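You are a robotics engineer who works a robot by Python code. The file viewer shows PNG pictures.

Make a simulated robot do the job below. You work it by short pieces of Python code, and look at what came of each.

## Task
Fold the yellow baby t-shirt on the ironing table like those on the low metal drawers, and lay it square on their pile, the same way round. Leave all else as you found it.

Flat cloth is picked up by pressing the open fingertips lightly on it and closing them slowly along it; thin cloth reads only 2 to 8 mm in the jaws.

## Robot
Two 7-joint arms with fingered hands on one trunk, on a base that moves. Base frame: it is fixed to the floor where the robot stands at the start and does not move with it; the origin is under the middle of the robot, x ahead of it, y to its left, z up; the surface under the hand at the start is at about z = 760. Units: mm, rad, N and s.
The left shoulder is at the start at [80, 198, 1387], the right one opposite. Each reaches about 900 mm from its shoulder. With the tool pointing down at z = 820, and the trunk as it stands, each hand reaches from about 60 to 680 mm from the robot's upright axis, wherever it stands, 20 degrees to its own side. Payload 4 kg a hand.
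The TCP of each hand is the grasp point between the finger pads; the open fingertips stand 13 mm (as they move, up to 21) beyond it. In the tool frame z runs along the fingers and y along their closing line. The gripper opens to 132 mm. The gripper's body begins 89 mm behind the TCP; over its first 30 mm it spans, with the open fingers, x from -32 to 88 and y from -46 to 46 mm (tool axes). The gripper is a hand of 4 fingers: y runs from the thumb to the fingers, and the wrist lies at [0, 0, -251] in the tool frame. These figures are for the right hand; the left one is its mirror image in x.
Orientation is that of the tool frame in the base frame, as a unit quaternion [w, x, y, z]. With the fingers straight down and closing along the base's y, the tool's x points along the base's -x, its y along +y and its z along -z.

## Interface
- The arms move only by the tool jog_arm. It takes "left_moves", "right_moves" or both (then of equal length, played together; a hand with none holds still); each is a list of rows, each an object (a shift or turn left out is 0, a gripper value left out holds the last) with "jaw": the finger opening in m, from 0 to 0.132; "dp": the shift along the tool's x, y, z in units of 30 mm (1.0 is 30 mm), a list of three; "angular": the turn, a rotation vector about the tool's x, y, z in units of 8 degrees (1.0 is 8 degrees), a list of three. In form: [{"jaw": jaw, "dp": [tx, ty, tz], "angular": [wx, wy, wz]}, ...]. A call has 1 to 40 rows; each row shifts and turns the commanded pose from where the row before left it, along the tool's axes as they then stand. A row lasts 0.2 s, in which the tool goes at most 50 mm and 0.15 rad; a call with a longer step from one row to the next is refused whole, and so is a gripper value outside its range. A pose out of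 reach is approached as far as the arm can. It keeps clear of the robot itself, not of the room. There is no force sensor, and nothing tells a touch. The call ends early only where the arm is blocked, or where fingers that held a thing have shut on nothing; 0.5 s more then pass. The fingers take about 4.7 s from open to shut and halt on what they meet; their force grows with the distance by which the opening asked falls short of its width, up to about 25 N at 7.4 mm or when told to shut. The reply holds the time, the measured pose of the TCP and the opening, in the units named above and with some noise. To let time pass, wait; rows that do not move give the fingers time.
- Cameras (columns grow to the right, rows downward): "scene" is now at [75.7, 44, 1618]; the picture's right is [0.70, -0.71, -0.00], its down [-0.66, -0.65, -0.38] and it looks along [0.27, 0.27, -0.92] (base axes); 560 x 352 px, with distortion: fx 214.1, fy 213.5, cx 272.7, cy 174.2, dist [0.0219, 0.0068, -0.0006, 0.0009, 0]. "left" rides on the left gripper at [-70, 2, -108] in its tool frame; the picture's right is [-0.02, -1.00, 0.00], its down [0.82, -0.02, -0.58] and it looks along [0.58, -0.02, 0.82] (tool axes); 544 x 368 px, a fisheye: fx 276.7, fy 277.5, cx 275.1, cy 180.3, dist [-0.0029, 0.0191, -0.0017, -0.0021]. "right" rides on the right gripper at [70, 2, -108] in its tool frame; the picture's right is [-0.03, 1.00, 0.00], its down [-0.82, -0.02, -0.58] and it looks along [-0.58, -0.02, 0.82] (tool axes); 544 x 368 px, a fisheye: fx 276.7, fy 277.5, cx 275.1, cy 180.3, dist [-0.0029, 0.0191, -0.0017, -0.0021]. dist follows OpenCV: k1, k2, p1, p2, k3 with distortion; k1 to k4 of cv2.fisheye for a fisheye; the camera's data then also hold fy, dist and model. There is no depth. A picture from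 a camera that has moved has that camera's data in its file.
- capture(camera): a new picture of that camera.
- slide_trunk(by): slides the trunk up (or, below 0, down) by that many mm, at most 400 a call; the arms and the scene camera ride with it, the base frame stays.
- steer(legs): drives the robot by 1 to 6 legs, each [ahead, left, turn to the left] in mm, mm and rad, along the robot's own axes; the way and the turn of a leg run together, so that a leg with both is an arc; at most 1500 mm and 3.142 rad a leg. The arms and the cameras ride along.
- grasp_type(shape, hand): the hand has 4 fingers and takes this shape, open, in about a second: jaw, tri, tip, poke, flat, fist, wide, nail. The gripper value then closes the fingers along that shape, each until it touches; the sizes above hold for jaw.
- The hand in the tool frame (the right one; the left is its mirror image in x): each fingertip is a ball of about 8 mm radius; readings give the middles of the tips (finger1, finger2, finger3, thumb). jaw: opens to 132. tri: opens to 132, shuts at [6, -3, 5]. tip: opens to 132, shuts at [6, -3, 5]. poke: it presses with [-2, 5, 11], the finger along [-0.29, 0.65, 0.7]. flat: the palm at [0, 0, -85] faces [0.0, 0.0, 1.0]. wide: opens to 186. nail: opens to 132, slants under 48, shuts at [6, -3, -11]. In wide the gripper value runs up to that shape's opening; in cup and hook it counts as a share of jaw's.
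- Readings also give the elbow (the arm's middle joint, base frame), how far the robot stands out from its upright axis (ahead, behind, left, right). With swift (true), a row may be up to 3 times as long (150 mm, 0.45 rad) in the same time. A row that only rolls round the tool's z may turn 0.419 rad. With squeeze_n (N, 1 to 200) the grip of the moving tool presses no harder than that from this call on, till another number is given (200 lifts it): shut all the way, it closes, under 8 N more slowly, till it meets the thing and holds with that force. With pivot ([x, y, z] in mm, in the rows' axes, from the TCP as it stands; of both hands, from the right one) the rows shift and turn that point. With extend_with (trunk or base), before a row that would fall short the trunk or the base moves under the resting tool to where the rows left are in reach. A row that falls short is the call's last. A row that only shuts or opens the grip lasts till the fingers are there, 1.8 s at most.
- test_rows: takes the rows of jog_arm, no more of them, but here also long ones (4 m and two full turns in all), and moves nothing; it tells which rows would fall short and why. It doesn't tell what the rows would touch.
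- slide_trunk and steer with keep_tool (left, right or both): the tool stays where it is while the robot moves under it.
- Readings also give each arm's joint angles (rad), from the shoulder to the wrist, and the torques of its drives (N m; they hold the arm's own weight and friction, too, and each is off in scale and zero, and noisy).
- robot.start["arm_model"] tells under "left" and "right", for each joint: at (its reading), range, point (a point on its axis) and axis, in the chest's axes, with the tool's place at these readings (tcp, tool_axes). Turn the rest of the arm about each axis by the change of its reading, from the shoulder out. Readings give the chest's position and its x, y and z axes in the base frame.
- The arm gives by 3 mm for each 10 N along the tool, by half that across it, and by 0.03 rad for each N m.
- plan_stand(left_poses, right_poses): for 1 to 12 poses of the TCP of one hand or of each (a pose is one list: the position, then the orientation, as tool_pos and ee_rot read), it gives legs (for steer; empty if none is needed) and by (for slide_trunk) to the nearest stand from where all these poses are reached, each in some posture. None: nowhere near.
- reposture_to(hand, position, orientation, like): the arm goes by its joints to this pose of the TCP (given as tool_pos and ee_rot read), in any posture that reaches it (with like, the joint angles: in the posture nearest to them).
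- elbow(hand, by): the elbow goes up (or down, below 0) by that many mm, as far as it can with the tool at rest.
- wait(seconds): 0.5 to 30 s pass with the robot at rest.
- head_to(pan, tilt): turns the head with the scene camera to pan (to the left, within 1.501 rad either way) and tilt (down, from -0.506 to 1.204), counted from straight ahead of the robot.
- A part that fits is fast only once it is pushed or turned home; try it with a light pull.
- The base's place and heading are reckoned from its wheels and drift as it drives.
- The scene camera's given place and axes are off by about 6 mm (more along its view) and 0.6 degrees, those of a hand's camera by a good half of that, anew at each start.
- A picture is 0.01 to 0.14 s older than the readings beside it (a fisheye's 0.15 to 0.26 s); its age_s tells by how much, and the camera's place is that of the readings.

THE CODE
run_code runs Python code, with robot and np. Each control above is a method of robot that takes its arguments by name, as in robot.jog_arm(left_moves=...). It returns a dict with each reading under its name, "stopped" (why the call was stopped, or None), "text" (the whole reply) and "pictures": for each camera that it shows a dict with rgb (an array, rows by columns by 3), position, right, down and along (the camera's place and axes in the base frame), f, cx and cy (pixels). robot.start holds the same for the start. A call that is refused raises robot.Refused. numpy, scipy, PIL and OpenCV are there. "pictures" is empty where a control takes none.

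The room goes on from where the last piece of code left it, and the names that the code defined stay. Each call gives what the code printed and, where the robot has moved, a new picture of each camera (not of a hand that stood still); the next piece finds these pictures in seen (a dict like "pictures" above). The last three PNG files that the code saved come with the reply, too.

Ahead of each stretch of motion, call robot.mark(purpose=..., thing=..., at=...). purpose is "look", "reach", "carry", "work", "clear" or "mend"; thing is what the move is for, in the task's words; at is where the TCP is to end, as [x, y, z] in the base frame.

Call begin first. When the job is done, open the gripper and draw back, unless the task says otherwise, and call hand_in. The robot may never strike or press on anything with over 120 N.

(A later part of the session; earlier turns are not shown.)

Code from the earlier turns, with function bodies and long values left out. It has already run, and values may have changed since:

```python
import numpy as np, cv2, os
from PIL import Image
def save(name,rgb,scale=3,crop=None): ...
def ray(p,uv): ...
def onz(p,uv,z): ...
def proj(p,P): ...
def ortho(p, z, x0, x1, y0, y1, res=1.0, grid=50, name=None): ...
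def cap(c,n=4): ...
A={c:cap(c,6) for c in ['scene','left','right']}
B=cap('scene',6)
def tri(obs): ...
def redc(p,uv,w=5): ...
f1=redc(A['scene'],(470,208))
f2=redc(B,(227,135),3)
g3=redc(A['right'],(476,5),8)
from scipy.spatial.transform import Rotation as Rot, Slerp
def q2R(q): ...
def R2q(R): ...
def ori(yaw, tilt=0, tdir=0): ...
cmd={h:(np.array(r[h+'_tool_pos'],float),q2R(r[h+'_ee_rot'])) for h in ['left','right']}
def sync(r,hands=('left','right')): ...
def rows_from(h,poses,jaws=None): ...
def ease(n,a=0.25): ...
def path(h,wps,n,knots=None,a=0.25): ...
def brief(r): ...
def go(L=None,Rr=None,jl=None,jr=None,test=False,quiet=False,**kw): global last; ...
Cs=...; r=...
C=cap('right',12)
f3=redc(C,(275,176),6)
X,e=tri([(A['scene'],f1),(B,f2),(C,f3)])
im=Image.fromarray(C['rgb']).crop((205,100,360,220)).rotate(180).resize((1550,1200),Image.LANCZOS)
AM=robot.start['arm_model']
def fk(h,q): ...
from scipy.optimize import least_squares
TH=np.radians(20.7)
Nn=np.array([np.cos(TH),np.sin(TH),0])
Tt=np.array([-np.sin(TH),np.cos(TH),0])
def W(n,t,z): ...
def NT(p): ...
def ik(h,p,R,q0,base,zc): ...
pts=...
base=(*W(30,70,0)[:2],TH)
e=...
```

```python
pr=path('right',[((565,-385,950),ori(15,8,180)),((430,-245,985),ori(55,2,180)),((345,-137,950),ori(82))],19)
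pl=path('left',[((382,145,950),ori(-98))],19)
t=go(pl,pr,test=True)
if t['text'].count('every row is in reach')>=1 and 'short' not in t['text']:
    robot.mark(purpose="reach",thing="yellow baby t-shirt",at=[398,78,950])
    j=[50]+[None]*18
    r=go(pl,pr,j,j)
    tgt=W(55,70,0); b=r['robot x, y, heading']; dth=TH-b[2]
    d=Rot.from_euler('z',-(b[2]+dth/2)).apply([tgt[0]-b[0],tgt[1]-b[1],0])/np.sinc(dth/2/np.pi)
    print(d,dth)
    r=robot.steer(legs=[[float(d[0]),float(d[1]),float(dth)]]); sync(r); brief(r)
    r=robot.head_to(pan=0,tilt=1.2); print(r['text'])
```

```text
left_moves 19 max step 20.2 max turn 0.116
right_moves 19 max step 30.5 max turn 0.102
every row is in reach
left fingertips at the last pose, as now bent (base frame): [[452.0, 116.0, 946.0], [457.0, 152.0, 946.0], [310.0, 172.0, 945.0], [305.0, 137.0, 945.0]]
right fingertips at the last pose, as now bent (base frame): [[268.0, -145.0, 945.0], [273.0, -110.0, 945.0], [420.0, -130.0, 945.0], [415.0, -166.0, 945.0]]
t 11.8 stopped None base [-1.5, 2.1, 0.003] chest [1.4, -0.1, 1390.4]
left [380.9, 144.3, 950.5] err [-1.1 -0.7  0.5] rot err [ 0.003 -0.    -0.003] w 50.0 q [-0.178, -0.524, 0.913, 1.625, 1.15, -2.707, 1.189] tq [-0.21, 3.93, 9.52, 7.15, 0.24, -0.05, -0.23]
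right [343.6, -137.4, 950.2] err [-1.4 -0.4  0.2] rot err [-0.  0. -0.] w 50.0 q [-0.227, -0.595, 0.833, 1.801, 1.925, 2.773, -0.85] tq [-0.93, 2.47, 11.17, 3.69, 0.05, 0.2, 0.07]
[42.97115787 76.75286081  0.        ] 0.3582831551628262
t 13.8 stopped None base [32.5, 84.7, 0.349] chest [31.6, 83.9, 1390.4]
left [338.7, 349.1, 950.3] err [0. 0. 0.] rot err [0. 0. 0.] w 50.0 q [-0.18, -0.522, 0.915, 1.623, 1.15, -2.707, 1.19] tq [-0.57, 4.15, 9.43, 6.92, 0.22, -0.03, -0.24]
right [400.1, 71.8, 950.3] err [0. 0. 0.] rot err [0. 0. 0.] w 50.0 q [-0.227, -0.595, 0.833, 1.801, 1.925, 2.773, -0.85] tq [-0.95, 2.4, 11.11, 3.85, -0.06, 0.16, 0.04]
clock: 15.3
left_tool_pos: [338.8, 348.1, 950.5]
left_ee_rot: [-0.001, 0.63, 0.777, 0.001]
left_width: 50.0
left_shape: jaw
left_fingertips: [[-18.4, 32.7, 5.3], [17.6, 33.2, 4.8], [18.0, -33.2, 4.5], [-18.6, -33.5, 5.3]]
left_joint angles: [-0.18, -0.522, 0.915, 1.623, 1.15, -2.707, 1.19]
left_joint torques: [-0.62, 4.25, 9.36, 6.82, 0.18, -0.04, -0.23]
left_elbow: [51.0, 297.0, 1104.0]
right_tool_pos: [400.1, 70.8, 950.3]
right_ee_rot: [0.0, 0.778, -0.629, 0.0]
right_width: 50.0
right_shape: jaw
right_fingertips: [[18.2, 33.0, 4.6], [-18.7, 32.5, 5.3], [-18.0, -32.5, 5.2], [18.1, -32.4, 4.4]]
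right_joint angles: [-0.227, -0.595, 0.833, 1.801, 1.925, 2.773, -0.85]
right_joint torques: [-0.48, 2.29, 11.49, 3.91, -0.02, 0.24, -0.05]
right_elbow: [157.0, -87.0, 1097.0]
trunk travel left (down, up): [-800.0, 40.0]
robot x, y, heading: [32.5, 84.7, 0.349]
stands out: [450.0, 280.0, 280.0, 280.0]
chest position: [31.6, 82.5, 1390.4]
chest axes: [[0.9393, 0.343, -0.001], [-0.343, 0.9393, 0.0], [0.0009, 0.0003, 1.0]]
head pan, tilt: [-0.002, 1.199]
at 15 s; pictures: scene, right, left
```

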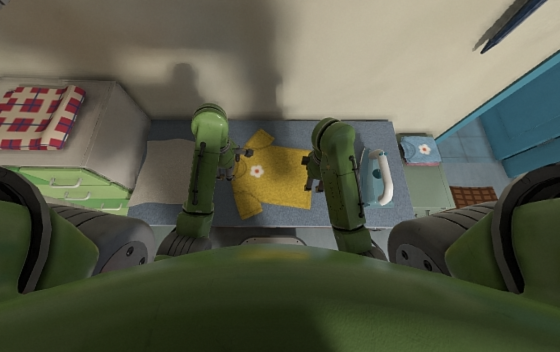

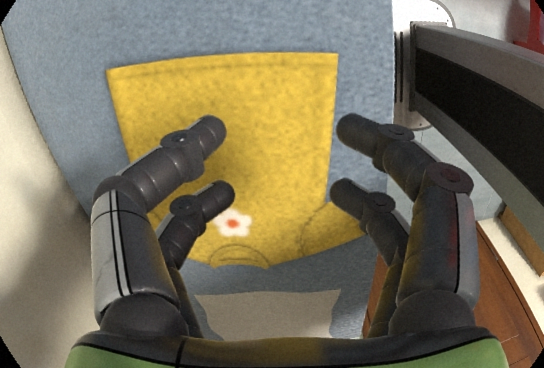

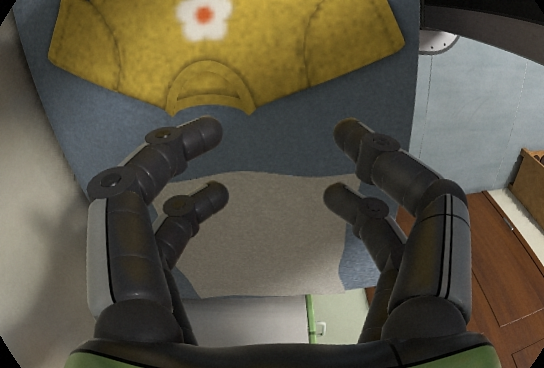

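```python
D={c:cap(c,6) for c in ['scene','left','right']}
def orthoT(p,z,n0,n1,t0,t1,res=0.6,grid=50,name=None,marks=None):
    ns=np.arange(n1,n0,-res); ts=np.arange(t1,t0,-res)
    N_,T_=np.meshgrid(ns,ts,indexing='ij')
    P=N_.reshape(-1,1)*Nn+T_.reshape(-1,1)*Tt+np.array([0,0,z])
    uv=proj(p,P).astype(np.float32)
    im=cv2.remap(np.ascontiguousarray(p['rgb']).astype(np.uint8),uv[:,0].reshape(N_.shape),uv[:,1].reshape(N_.shape),cv2.INTER_CUBIC)
    raw=im.copy()
    if grid:
        ov=im.copy()
        for x in np.arange(np.ceil(n0/grid)*grid,n1,grid):
            k=int(round((n1-x)/res)); cv2.line(ov,(0,k),(im.shape[1],k),(255,255,255),1)
        for y in np.arange(np.ceil(t0/grid)*grid,t1,grid):
            c=int(round((t1-y)/res)); cv2.line(ov,(c,0),(c,im.shape[0]),(255,255,255),1)
        im=cv2.addWeighted(ov,0.25,im,0.75,0)
        for x in np.arange(np.ceil(n0/grid)*grid,n1,grid):
            k=int(round((n1-x)/res)); cv2.putText(im,str(int(x)),(2,k-2),0,0.45,(255,0,0),1)
        for y in np.arange(np.ceil(t0/grid)*grid,t1,grid):
            c=int(round((t1-y)/res)); cv2.putText(im,str(int(y)),(c+2,12),0,0.45,(255,0,0),1)
    for m in (marks or []):
        cv2.circle(im,(int(round((t1-m[1])/res)),int(round((n1-m[0])/res))),4,(255,0,255),1)
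    if name: Image.fromarray(im).save(name)
    return raw
def redc2(p,uv,w=5):
    u,v=int(round(uv[0])),int(round(uv[1])); v0=max(v-w,0)
    a=p['rgb'][v0:v+w+1,u-w:u+w+1].astype(float)
    sc=np.clip((a[...,0]-a[...,1])/(a[...,0]+1)-0.3,0,None)
    yy,xx=np.mgrid[v0:v+w+1,u-w:u+w+1]
    return np.array([(xx*sc).sum()/sc.sum(),(yy*sc).sum()/sc.sum()])
a1=redc2(D['left'],(204,15),10); a2=redc2(D['right'],(232,223),7)
print(a1,a2,tri([(D['left'],a1),(D['right'],a2)]), tri([(D['left'],a1),(A['right'],g3)]), tri([(D['right'],a2),(A['right'],g3)]))
orthoT(D['left'],760,250,780,0,420,name='a.png');orthoT(D['right'],760,250,780,-200,350,name='b.png');orthoT(D['scene'],760,220,800,-400,500,0.8,name='c.png');
```

```text
[203.44695014  14.37137632] [232.1018814  223.08109724] (array([425.62840241, 298.48975138, 757.6423682 ]), [1.0, 1.0]) (array([425.26560274, 298.52554666, 767.39515131]), [1.1, 1.1]) (array([424.04168976, 323.42711023, 734.2214608 ]), [2.1, 2.1])
at 15 s; pictures: a.png, b.png, c.png
```

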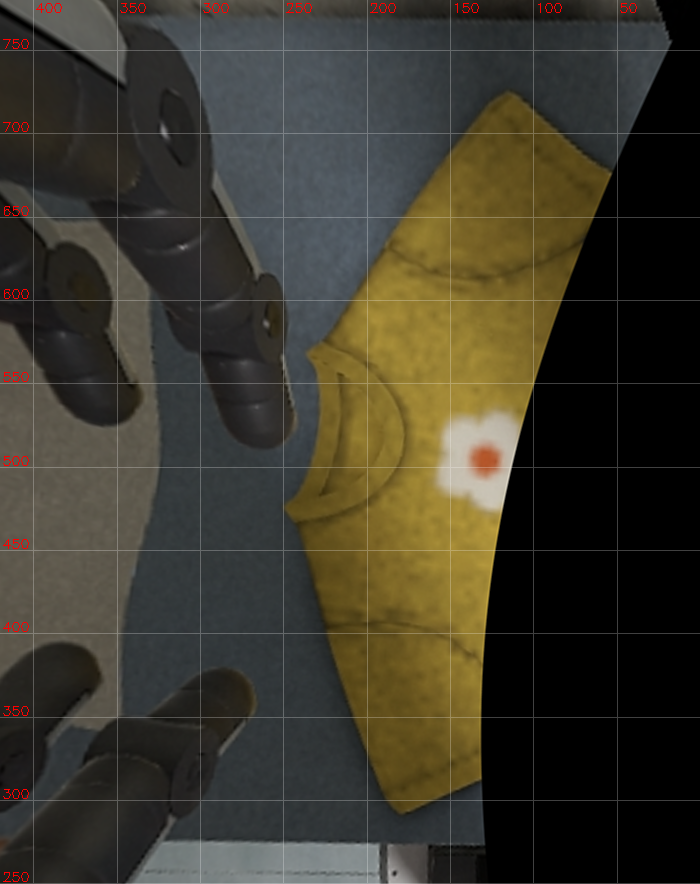

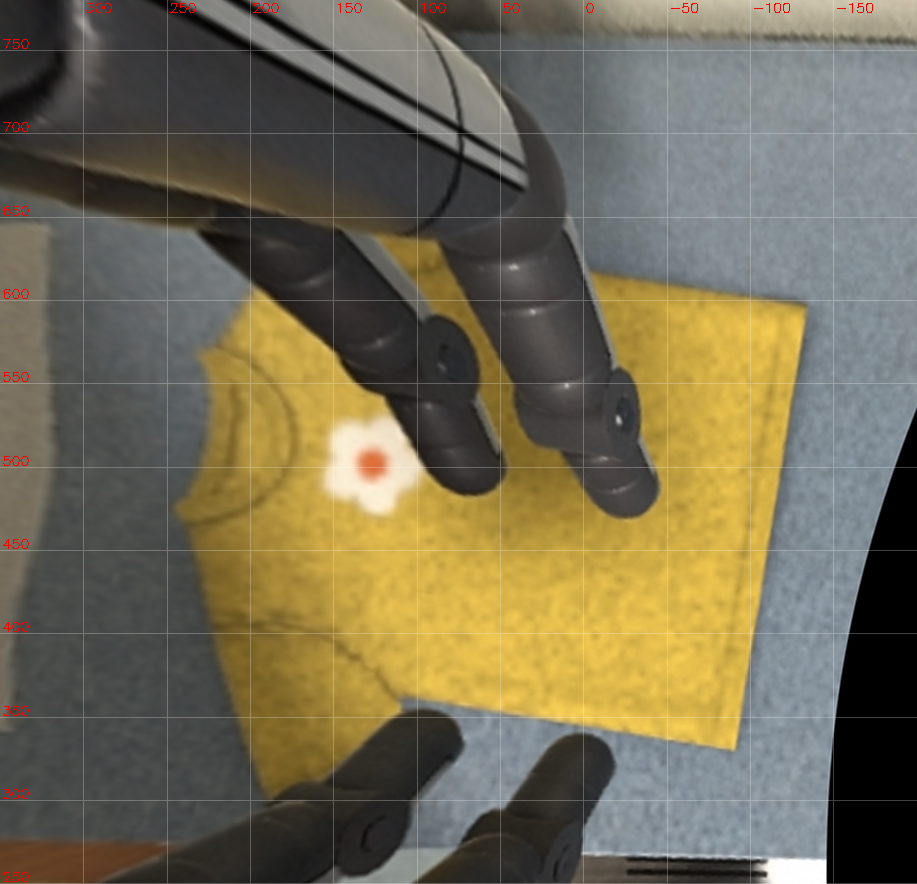

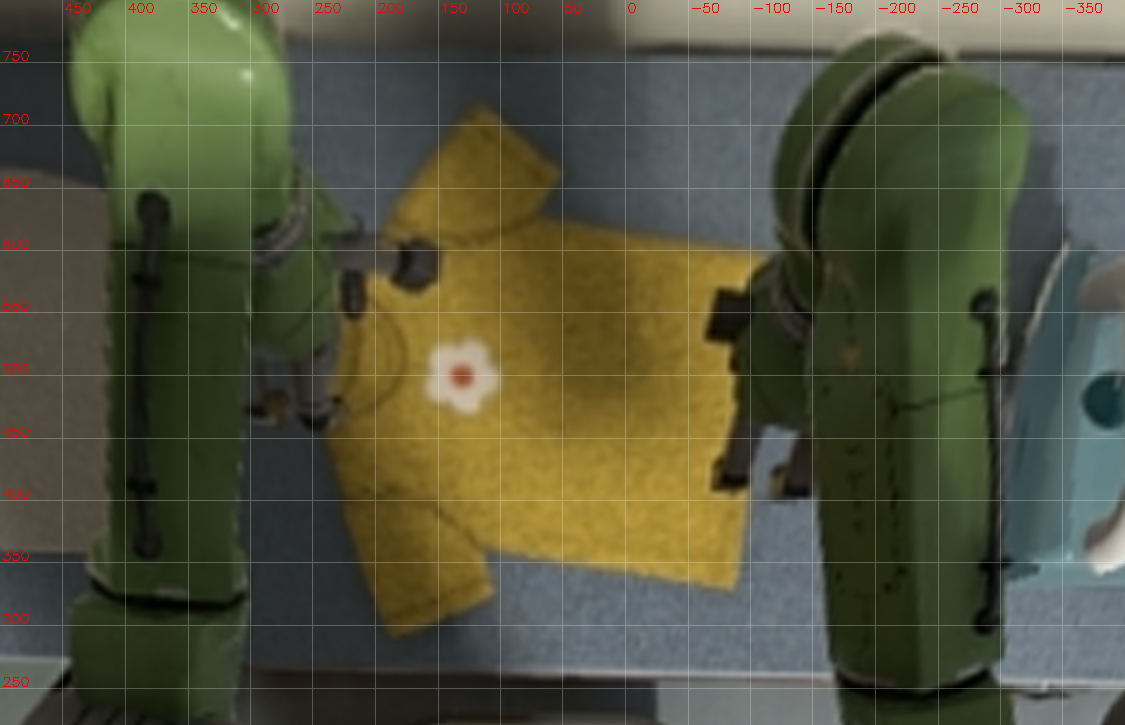

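```python
O=np.array([463.5,-111.5]); U=np.array([0.160,0.987]); V=np.array([0.987,-0.160])
def S(u,v,z): q=O+u*U+v*V; return W(q[0],q[1],z)
gR=S(30,-74,779); gL=S(302,-74,779); print(gR,gL)
robot.mark(purpose="reach",thing="yellow baby t-shirt",at=[float(x) for x in S(30,-74,769)])
r=go(path('left',[(gL,ori(-78.5))],8),path('right',[(gR,ori(101.5))],8))
print(r['left_fingertips'],r['right_fingertips'])
E={c:cap(c,4) for c in ['left','right']}
orthoT(E['left'],758,340,560,120,300,0.3,grid=20,name='a.png');orthoT(E['right'],758,300,520,-150,50,0.3,grid=20,name='b.png');
```

```text
[394.50639132  74.18731934 779.        ] [340.32164508 340.70359084 779.        ]
t 17.4 stopped None base [32.5, 84.7, 0.349] chest [31.7, 82.5, 1390.7]
left [341.0, 340.0, 778.8] err [ 0.7 -0.7 -0.2] rot err [ 0.006  0.001 -0.001] w 50.0 q [-0.208, -0.314, 0.408, 1.473, 0.606, -1.904, 0.67] tq [-0.24, 5.04, 7.79, 7.1, 0.1, 0.02, -0.26]
right [394.3, 73.6, 778.7] err [-0.2 -0.6 -0.3] rot err [-0.001 -0.004  0.002] w 50.0 q [-0.248, -0.353, 0.244, 1.691, 2.515, 1.925, -0.227] tq [-0.69, 1.85, 9.11, 3.73, 0.05, 0.16, 0.05]
[[-18.4, 32.7, 5.3], [17.6, 33.2, 4.8], [18.0, -33.2, 4.5], [-18.6, -33.5, 5.3]] [[18.2, 33.0, 4.6], [-18.7, 32.5, 5.3], [-18.0, -32.5, 5.2], [18.1, -32.4, 4.4]]
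at 17 s; pictures: scene, right, left, a.png, b.png
```

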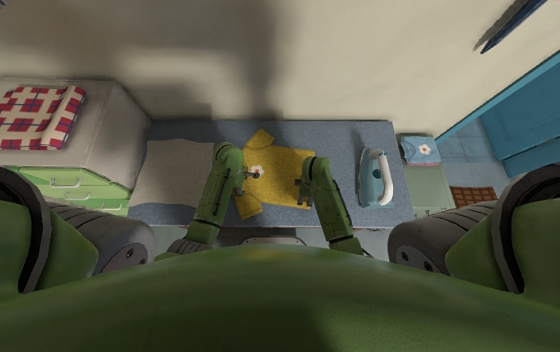

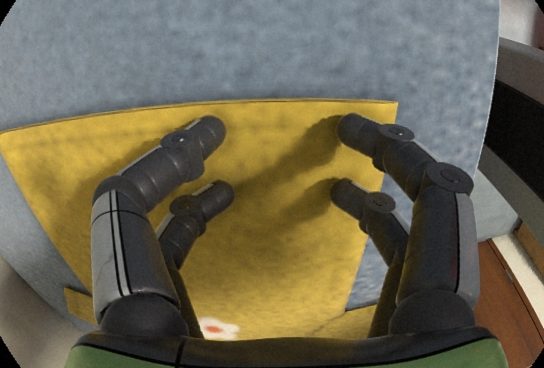

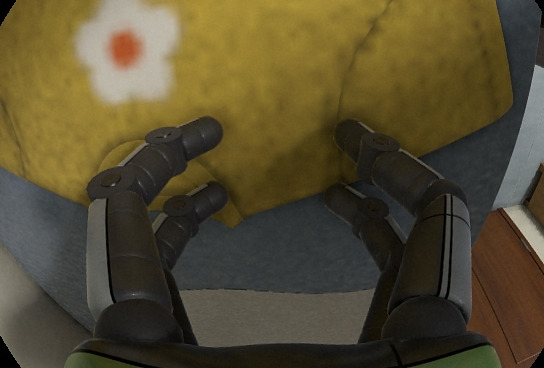

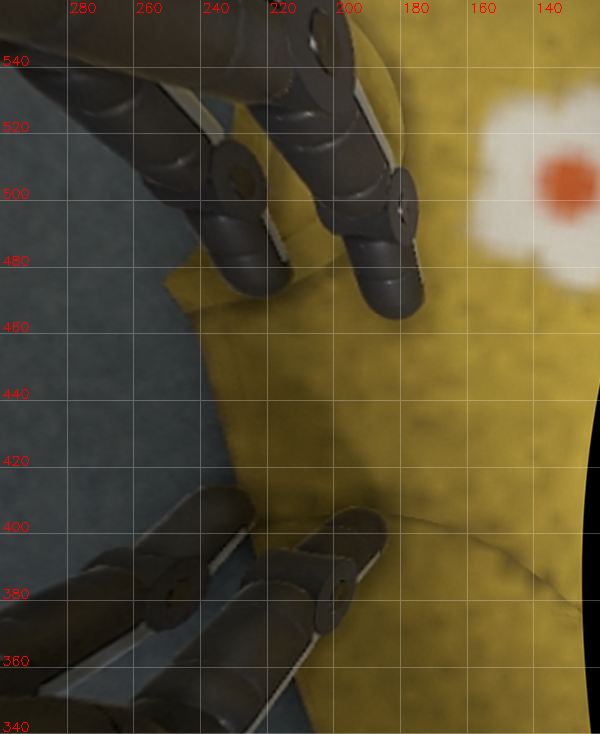

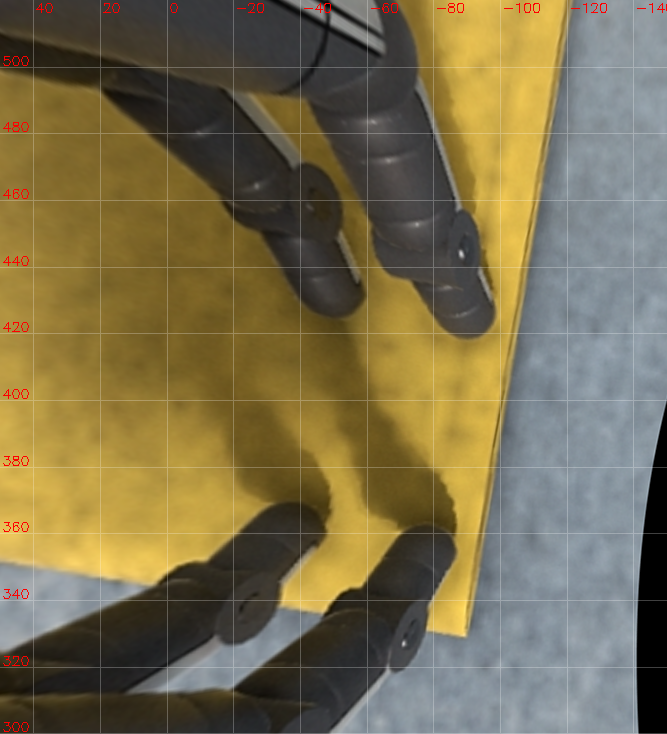

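```python
b1=redc2(E['left'],(125,48),22)
print(tri([(D['left'],a1),(E['left'],b1)]), tri([(D['right'],a2),(E['left'],b1)]))
print(tri([(D['right'],(338,53)),(E['right'],(398,101.5))]))
def jac_force(h,r,tq0):
    q=np.array(r[h+'_joint angles']); p=fk(h,q)[0]
    Jz=np.array([(fk(h,q+np.eye(7)[i]*1e-4)[0]-p)[2]/1e-4/1000 for i in range(7)])
    d=np.array(r[h+'_joint torques'])-tq0
    return float(-(Jz[1:4]@d[1:4])/(Jz[1:4]@Jz[1:4]))
tq0={h:np.array(r[h+'_joint torques']) for h in ['left','right']}
def shift(dl=None,dr=None,n=1,jl=None,jr=None,**kw):
    L=None if dl is None else [(cmd['left'][0]+np.array(dl)*(i+1)/n,cmd['left'][1]) for i in range(n)]
    R_=None if dr is None else [(cmd['right'][0]+np.array(dr)*(i+1)/n,cmd['right'][1]) for i in range(n)]
    return go(L,R_,jl,jr,**kw)
def rep(r):
    for h in ['left','right']:
        print(h,'cmd z',round(cmd[h][0][2],1),'z',r[h+'_tool_pos'][2],'w',r[h+'_width'],'F',round(jac_force(h,r,tq0[h]),1),r[h+'_fingertips'])
r=shift([0,0,-5],[0,0,-5],1,quiet=True); rep(r)
```

```text
(array([426.612449  , 298.82989653, 757.29438206]), [0.1, 0.1]) (array([425.27840573, 298.26313334, 758.21120027]), [0.8, 0.8])
(array([340.59884214,  31.67243341, 760.17206841]), [0.0, 0.0])
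left cmd z 774.0 z 775.7 w 50.0 F 3.8 [[-18.4, 32.7, 5.3], [17.6, 33.2, 4.8], [18.0, -33.2, 4.5], [-18.6, -33.5, 5.3]]
right cmd z 774.0 z 776.0 w 50.3 F 2.1 [[18.2, 33.0, 4.6], [-18.7, 32.5, 5.3], [-18.0, -32.5, 5.2], [18.1, -32.4, 4.4]]
at 18 s; pictures: scene, left
```

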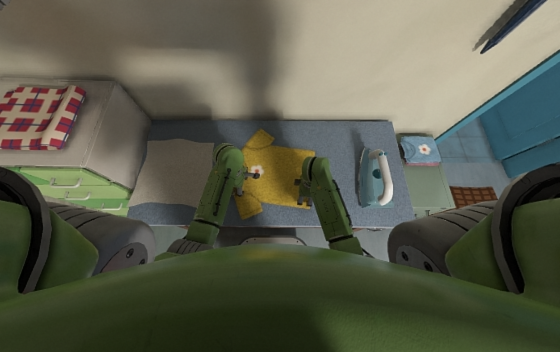

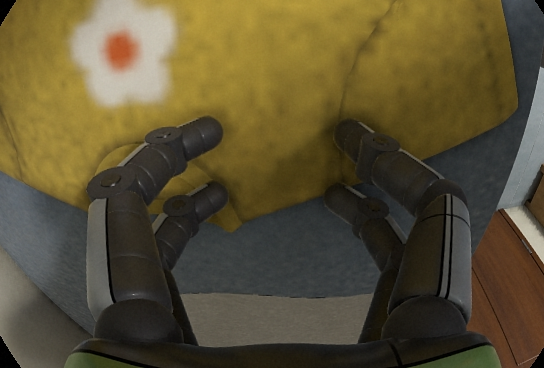

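```python
c=robot.capture(camera='right'); print(c['text'][:900])
r=shift([0,0,-3],[0,0,-3],2,quiet=True); rep(r); brief(r)
```

```text
taken
left cmd z 771.0 z 775.2 w 50.7 F 10.0 [[-18.4, 32.7, 5.3], [17.6, 33.2, 4.8], [18.0, -33.2, 4.5], [-18.6, -33.5, 5.3]]
right cmd z 771.0 z 775.4 w 50.7 F 6.7 [[18.2, 33.0, 4.6], [-18.7, 32.5, 5.3], [-18.0, -32.5, 5.2], [18.1, -32.4, 4.4]]
t 18.8 stopped None base [32.5, 84.7, 0.349] chest [29.6, 81.6, 1390.9]
left [341.0, 340.0, 775.2] err [ 0.7 -0.7  4.2] rot err [ 0.006 -0.005 -0.001] w 50.7 q [-0.206, -0.305, 0.4, 1.463, 0.597, -1.881, 0.656] tq [-0.8, 1.79, 4.56, 3.74, 0.48, 0.1, -0.19]
right [394.8, 74.0, 775.4] err [ 0.3 -0.2  4.4] rot err [ 0.    -0.003  0.002] w 50.7 q [-0.246, -0.342, 0.237, 1.677, 2.525, 1.909, -0.222] tq [-1.24, 0.95, 6.18, 1.66, 0.32, 0.0, 0.13]
at 19 s; pictures: scene
```

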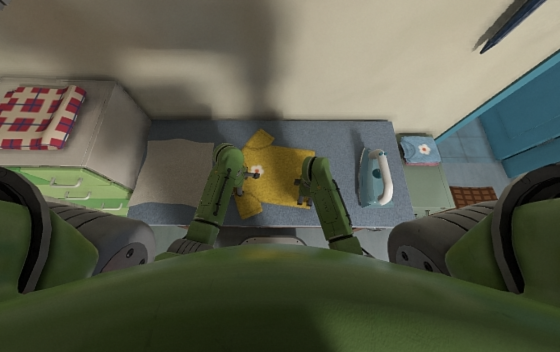

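```python
ZT=776.0
js=[44,38,32,26,20,14,0,0]
def pinch_rows(h,z,n):
    p,R=cmd[h]; return [(np.array([p[0],p[1],z]),R)]*n
r=go(pinch_rows('left',773,len(js)),pinch_rows('right',773,len(js)),js,js); rep(r)
F={c:cap(c,3) for c in ['left','right','scene']}
save('a.png',F['left']['rgb'],2);save('b.png',F['right']['rgb'],2);save('c.png',F['scene']['rgb'],6,(190,110,370,240))
```

```text
t 22.1 stopped None base [32.5, 84.7, 0.349] chest [31.1, 82.3, 1390.7]
left [340.2, 339.7, 774.2] err [-0.1 -1.   1.2] rot err [ 0.006 -0.002 -0.001] w 12.9 q [-0.208, -0.309, 0.4, 1.464, 0.597, -1.883, 0.66] tq [-0.43, 4.08, 7.16, 6.48, 0.13, -0.03, -0.23]
right [394.5, 74.0, 774.1] err [-0.  -0.2  1.1] rot err [-0.001 -0.004  0.002] w 12.9 q [-0.25, -0.346, 0.236, 1.679, 2.525, 1.904, -0.215] tq [-1.0, 0.95, 8.05, 3.37, -0.06, 0.17, 0.06]
left cmd z 773.0 z 774.2 w 12.9 F 2.2 [[-16.9, 6.1, 0.7], [17.7, 8.4, 2.1], [18.0, -9.2, 2.7], [-19.2, -11.0, 3.5]]
right cmd z 773.0 z 774.1 w 12.9 F 2.6 [[17.6, 6.0, 1.4], [-18.3, 7.4, 2.4], [-17.8, -7.7, 1.6], [18.2, -10.1, 3.2]]
at 22 s; pictures: scene, right, left, a.png, b.png, c.png
```

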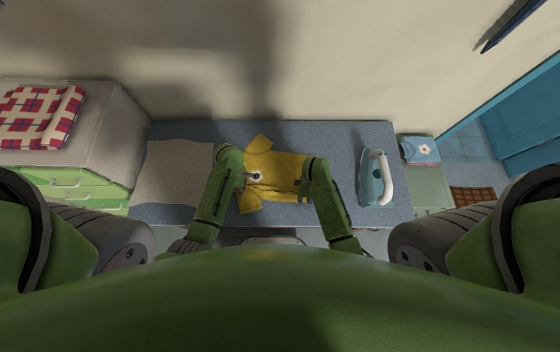

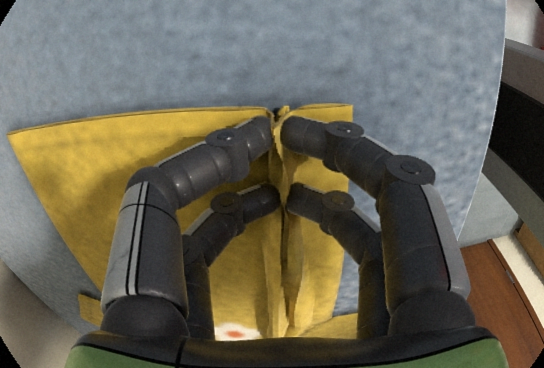

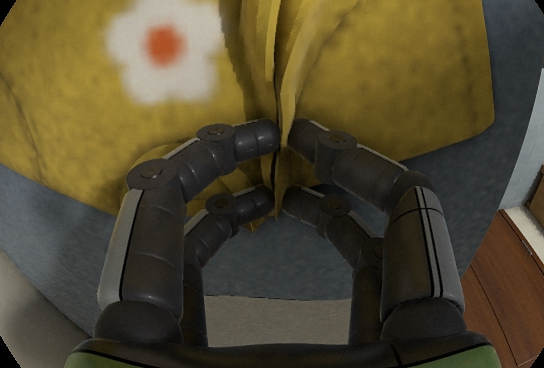

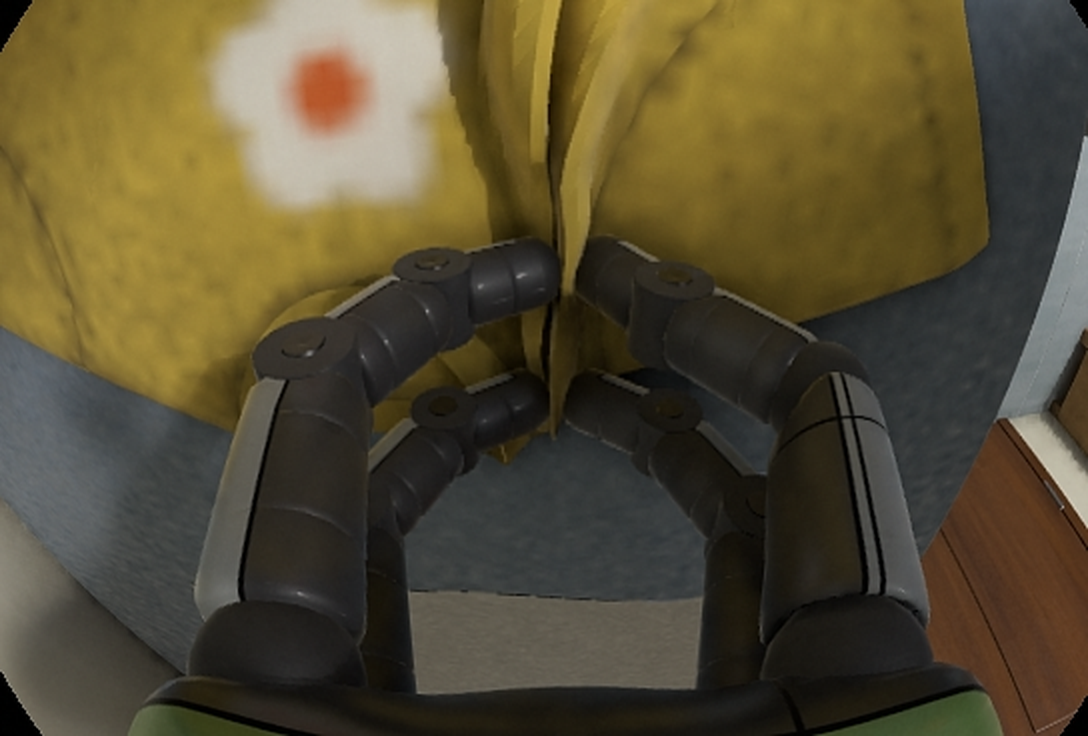

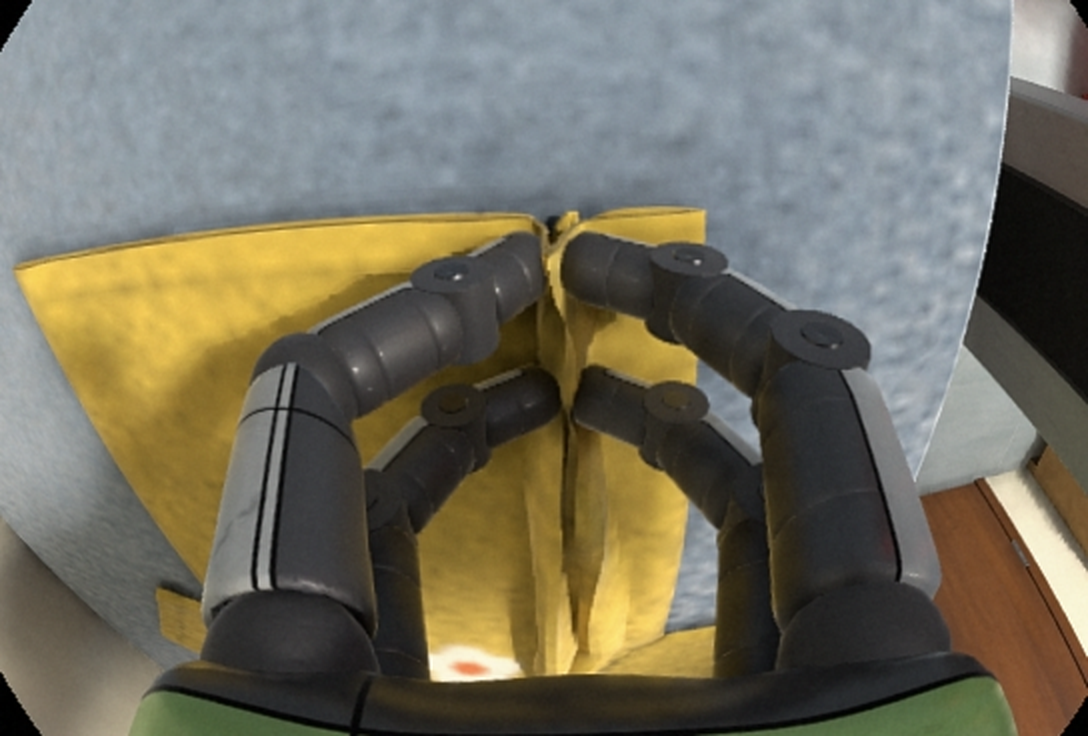

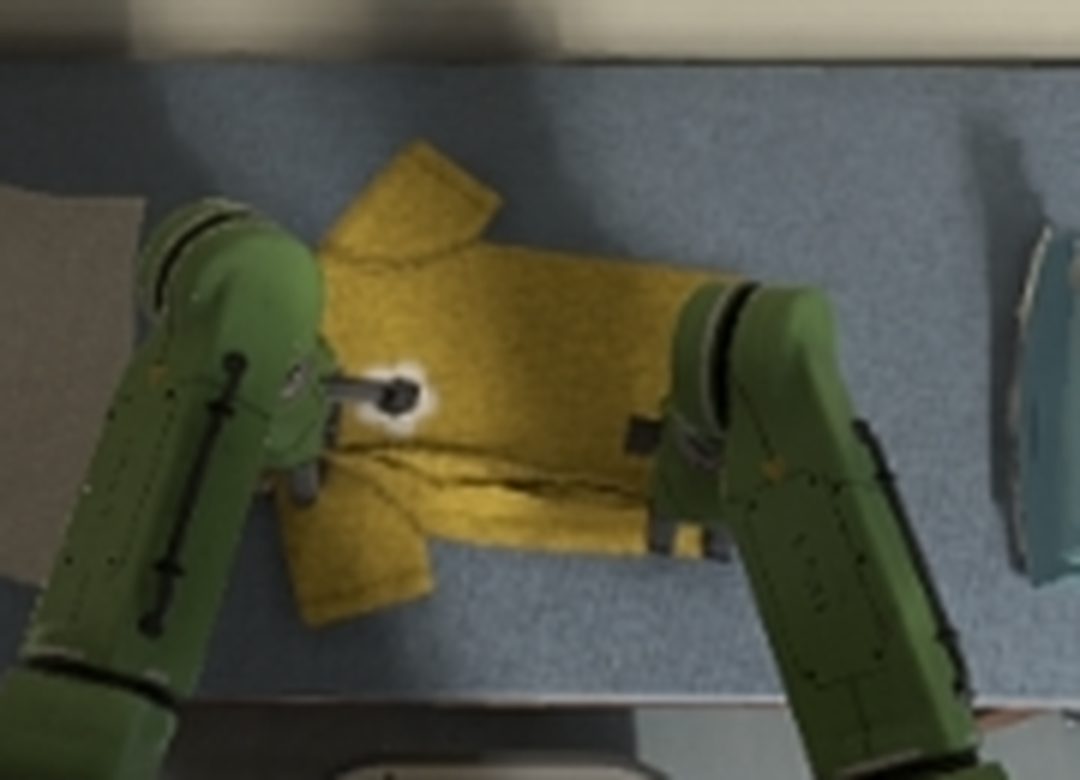

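```python
def pair(wps,n,half=136.0,a=0.25,knots=None):
    # wps: (n,t,z,line angle deg rel. to table, tilt)
    Lw=[];Rw=[]
    for (nn,tt,z,ang,tl) in wps:
        c=W(nn,tt,z); d=Rot.from_euler('z',ang,degrees=True).apply(Tt)
        Lw.append((c+half*d,ori(20.7+ang-90,tl,20.7+ang))); Rw.append((c-half*d,ori(20.7+ang+90,tl,20.7+ang)))
    if knots is None:
        Cc=[(cmd['left'][0]+cmd['right'][0])/2]+[W(*w[:3]) for w in wps]
        knots=np.r_[0,np.cumsum([np.linalg.norm(Cc[i+1]-Cc[i]) for i in range(len(wps))])]
    return path('left',Lw,n,knots,a),path('right',Rw,n,knots,a)
print(NT((cmd['left'][0]+cmd['right'][0])/2),np.linalg.norm(cmd['left'][0]-cmd['right'][0]))
L,R_=pair([(420,64,850,-7,-3),(395,64,960,-3,-12),(350,64,1062,0,-22)],18)
t=go(L,R_,test=True)
if 'every row is in reach' in t['text']:
    robot.mark(purpose="work",thing="yellow baby t-shirt",at=[float(x) for x in R_[-1][0]])
    r=go(L,R_)
    G={c:cap(c,3) for c in ['left','right','scene']}
    save('a.png',G['left']['rgb'],2);save('b.png',G['right']['rgb'],2);save('c.png',G['scene']['rgb'],5,(160,90,400,260))
```

```text
[417.022  64.182] 271.9685821855164
left_moves 18 max step 22.4 max turn 0.035
right_moves 18 max step 21.4 max turn 0.035
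every row is in reach
left fingertips at the last pose, as now bent (base frame): [[269.0, 295.0, 1063.0], [258.0, 330.0, 1063.0], [243.0, 324.0, 1057.0], [256.0, 289.0, 1056.0]]
right fingertips at the last pose, as now bent (base frame): [[354.0, 36.0, 1058.0], [340.0, 69.0, 1057.0], [354.0, 75.0, 1063.0], [369.0, 42.0, 1062.0]]
t 27.0 stopped None base [32.5, 84.7, 0.349] chest [30.3, 82.0, 1390.7]
left [256.5, 310.2, 1062.2] err [-0.2 -0.6  0.2] rot err [-0.001 -0.002 -0.002] w 12.2 q [-0.485, -1.025, 0.899, 2.374, 0.75, -2.438, 1.339] tq [-0.5, -2.42, 5.8, 6.85, -0.09, 0.03, -0.22]
right [352.7, 55.0, 1061.7] err [-0.2 -1.4 -0.3] rot err [ 0.006  0.003 -0.005] w 11.5 q [-0.459, -0.929, 0.813, 2.414, 1.965, 2.529, -0.642] tq [-1.53, -3.96, 8.57, 3.11, -0.22, -0.04, -0.02]
at 27 s; pictures: scene, right, left, a.png, b.png, c.png
```

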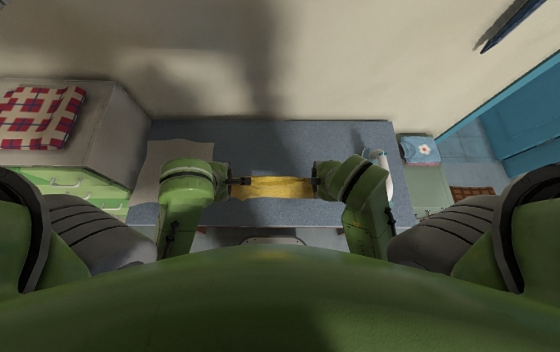

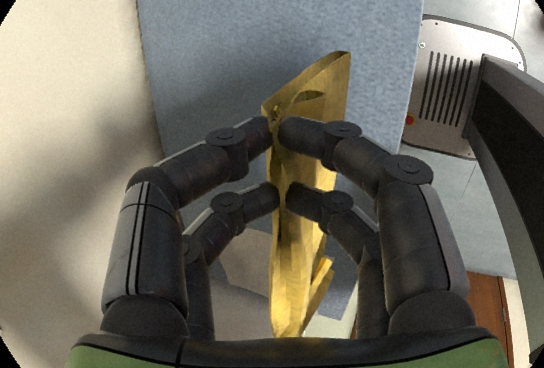

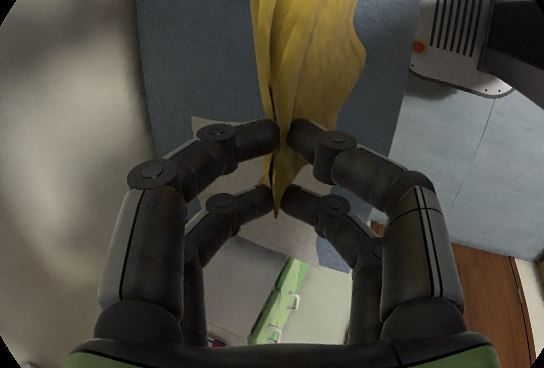

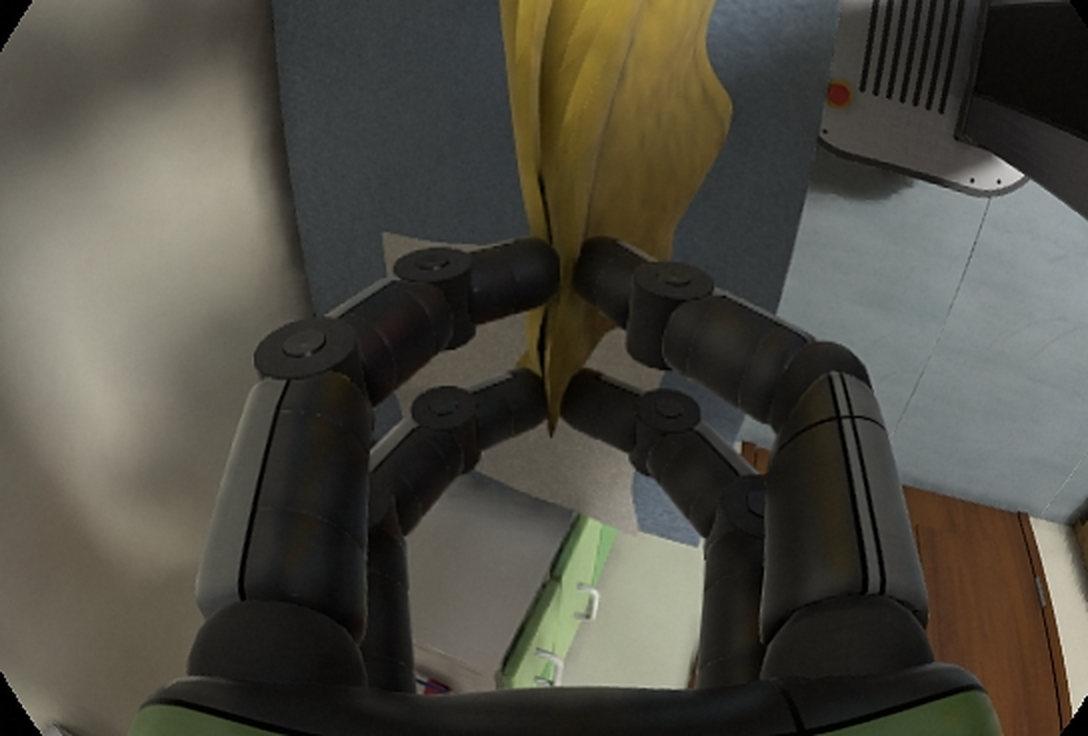

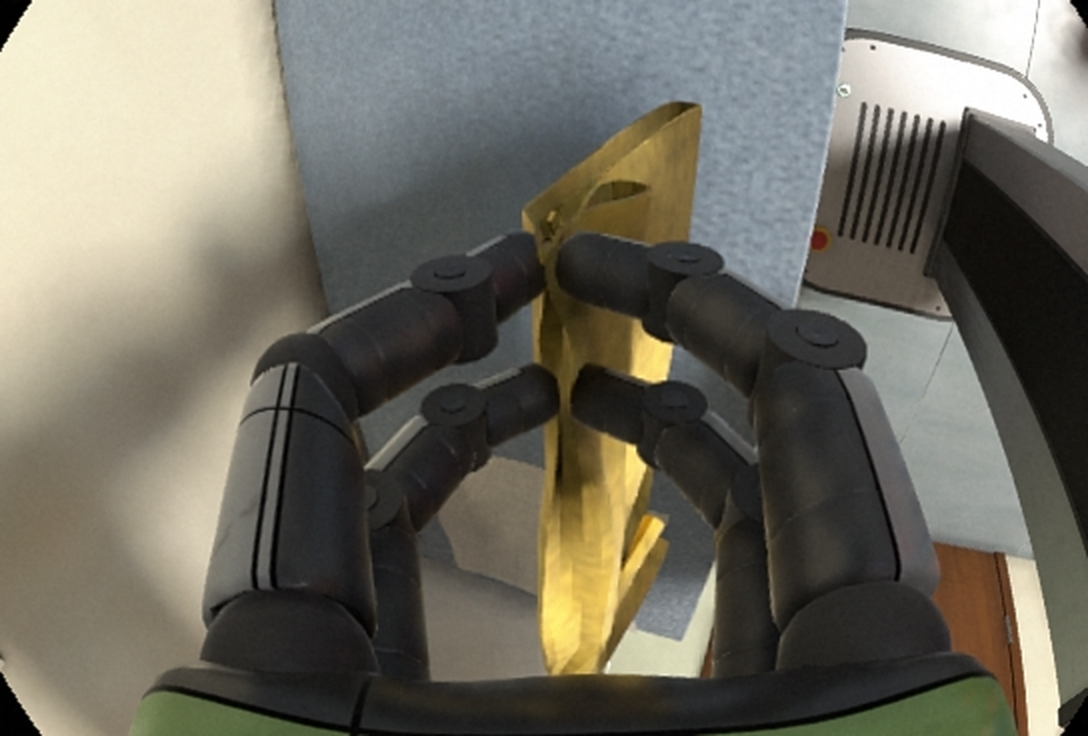

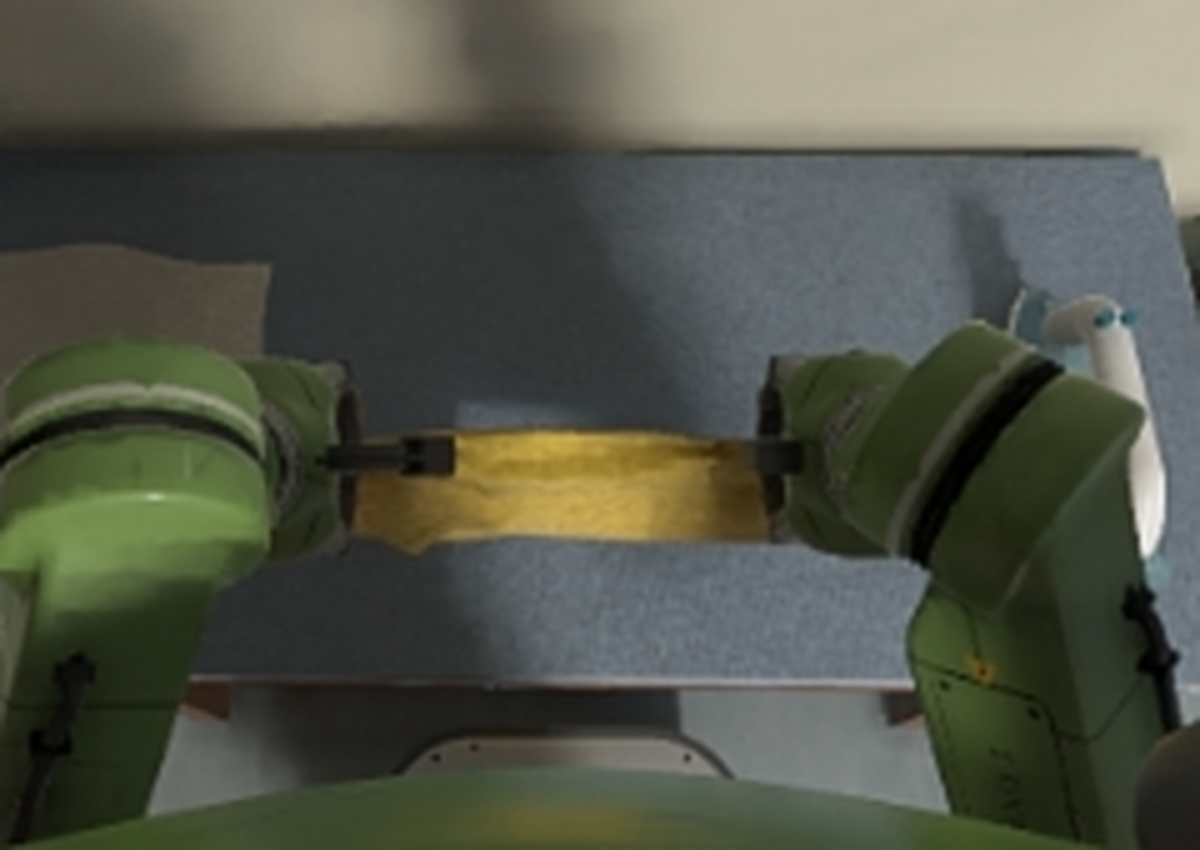

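```python
for z in [760,780,800,850]: print(z,NT(onz(G['scene'],[(243,200.6),(305,198.4)],z)).round())
print('hem B',tri([(G['scene'],(315,198.4)),(G['right'],(349,52))]))
for z in [760,780,800,850,870]: print(z,NT(onz(G['right'],[(349,52),(331,262)],z)).round(), NT(onz(G['left'],[(365,55)],z)).round())
L,R_=pair([(356,64,1040,0,-20),(420,64,965,0,-10),(510,64,870,0,4),(580,64,803,0,14),(612,64,786,0,20)],24)
t=go(L,R_,test=True)
save('a.png',G['right']['rgb'],7,(240,30,380,170))
```

```text
760 [[366. 184.]
 [372. -71.]]
780 [[361. 182.]
 [367. -68.]]
800 [[356. 179.]
 [362. -65.]]
850 [[343. 172.]
 [349. -57.]]
hem B (array([361.05072636,  33.41376231, 840.29678238]), [1.3, 1.3])
760 [[358. -84.]
 [347. 364.]] [[336. 182.]]
780 [[356. -88.]
 [345. 338.]] [[335. 180.]]
800 [[353. -91.]
 [343. 313.]] [[334. 177.]]
850 [[347. -98.]
 [339. 249.]] [[331. 170.]]
870 [[ 345. -101.]
 [ 337.  223.]] [[329. 168.]]
left_moves 24 max step 21.4 max turn 0.039
right_moves 24 max step 21.4 max turn 0.039
left hand would fall short: row 22, 23, 24 (row 22: the arm is stretched; short by 6.0 mm and 0.017 rad; the last pose is in reach with the trunk moved by -50.0 mm; with extend_with the robot looks for a place from which the rows are in reach)
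right hand would fall short: row 22, 23, 24 (row 22: the arm is stretched; short by 7.0 mm and 0.017 rad; the last pose is in reach with the trunk moved by -200.0 mm; with extend_with the robot looks for a place from which the rows are in reach)
left fingertips at the last pose, as now bent (base frame): [[513.0, 387.0, 782.0], [502.0, 422.0, 781.0], [487.0, 416.0, 788.0], [499.0, 381.0, 787.0]]
right fingertips at the last pose, as now bent (base frame): [[600.0, 129.0, 786.0], [585.0, 162.0, 787.0], [598.0, 167.0, 781.0], [612.0, 134.0, 780.0]]
at 27 s; pictures: scene, a.png
```

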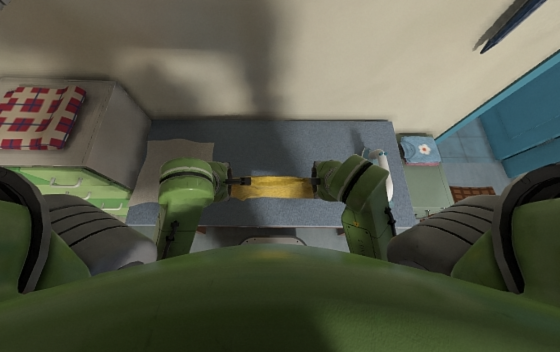

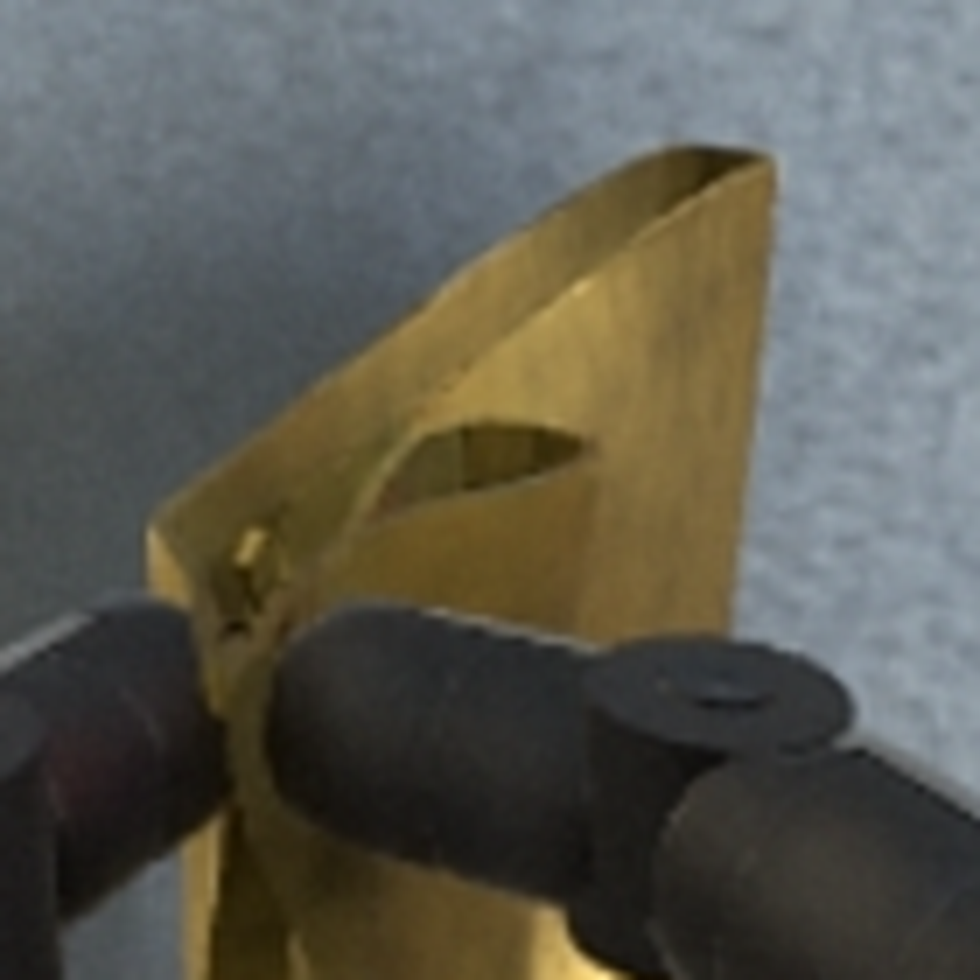

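```python
wp=[(312,64,1055,0,-22),(326,64,1036,0,-19),(400,64,968,0,-9),(490,64,880,0,3),(566,64,810,0,11),(604,64,791,0,14)]
kn=np.cumsum([0,60,45,100,126,103,45])
L,R_=pair(wp,30,knots=kn,a=0.15)
t=go(L,R_,test=True)
print([ (NT(p).round()[0],round(p[2])) for p,_ in L])
```

```text
left_moves 30 max step 20.6 max turn 0.032
right_moves 30 max step 20.6 max turn 0.032
every row is in reach
left fingertips at the last pose, as now bent (base frame): [[506.0, 385.0, 788.0], [494.0, 419.0, 786.0], [479.0, 413.0, 791.0], [491.0, 378.0, 791.0]]
right fingertips at the last pose, as now bent (base frame): [[592.0, 127.0, 790.0], [577.0, 160.0, 791.0], [591.0, 165.0, 786.0], [605.0, 132.0, 786.0]]
[(np.float64(346.0), 1062), (np.float64(338.0), 1062), (np.float64(328.0), 1061), (np.float64(318.0), 1059), (np.float64(312.0), 1056), (np.float64(314.0), 1051), (np.float64(321.0), 1042), (np.float64(329.0), 1033), (np.float64(339.0), 1022), (np.float64(353.0), 1010), (np.float64(368.0), 996), (np.float64(384.0), 983), (np.float64(398.0), 970), (np.float64(412.0), 957), (np.float64(425.0), 944), (np.float64(438.0), 931), (np.float64(451.0), 918), (np.float64(464.0), 905), (np.float64(477.0), 892), (np.float64(490.0), 880), (np.float64(504.0), 867), (np.float64(517.0), 853), (np.float64(530.0), 840), (np.float64(544.0), 827), (np.float64(558.0), 816), (np.float64(572.0), 806), (np.float64(585.0), 800), (np.float64(595.0), 795), (np.float64(601.0), 792), (np.float64(604.0), 791)]
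at 27 s; pictures: scene
```

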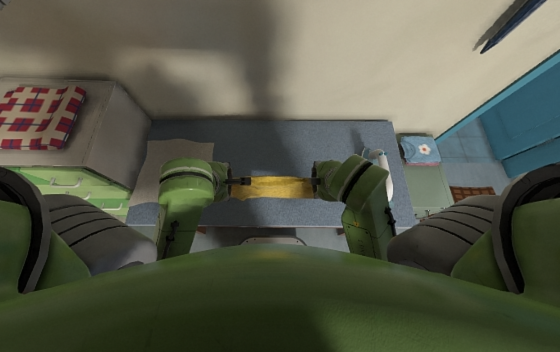

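```python
robot.mark(purpose="work",thing="yellow baby t-shirt",at=[float(x) for x in R_[-1][0]])
L1,R1=L,R_
r=go(L1[:19],R1[:19])
G={c:cap(c,3) for c in ['left','right','scene']}
save('a.png',G['left']['rgb'],2);save('b.png',G['right']['rgb'],2);save('c.png',G['scene']['rgb'],5,(160,90,400,260))
```

```text
t 31.6 stopped None base [32.5, 84.7, 0.349] chest [31.3, 82.3, 1389.9]
left [375.4, 354.7, 892.4] err [-0.1 -1.  -0. ] rot err [ 0.001  0.001 -0.006] w 11.8 q [-0.173, -0.349, 0.773, 1.428, 0.908, -2.393, 1.086] tq [-0.55, 6.7, 9.5, 6.85, 0.04, 0.0, -0.27]
right [471.9, 100.1, 891.9] err [ 0.2 -1.2 -0.5] rot err [ 0.009 -0.002 -0.002] w 11.5 q [-0.176, -0.279, 0.651, 1.508, 2.22, 2.431, -0.763] tq [-0.76, 6.65, 11.87, 3.73, 0.04, 0.11, 0.11]
at 32 s; pictures: scene, right, left, a.png, b.png, c.png
```

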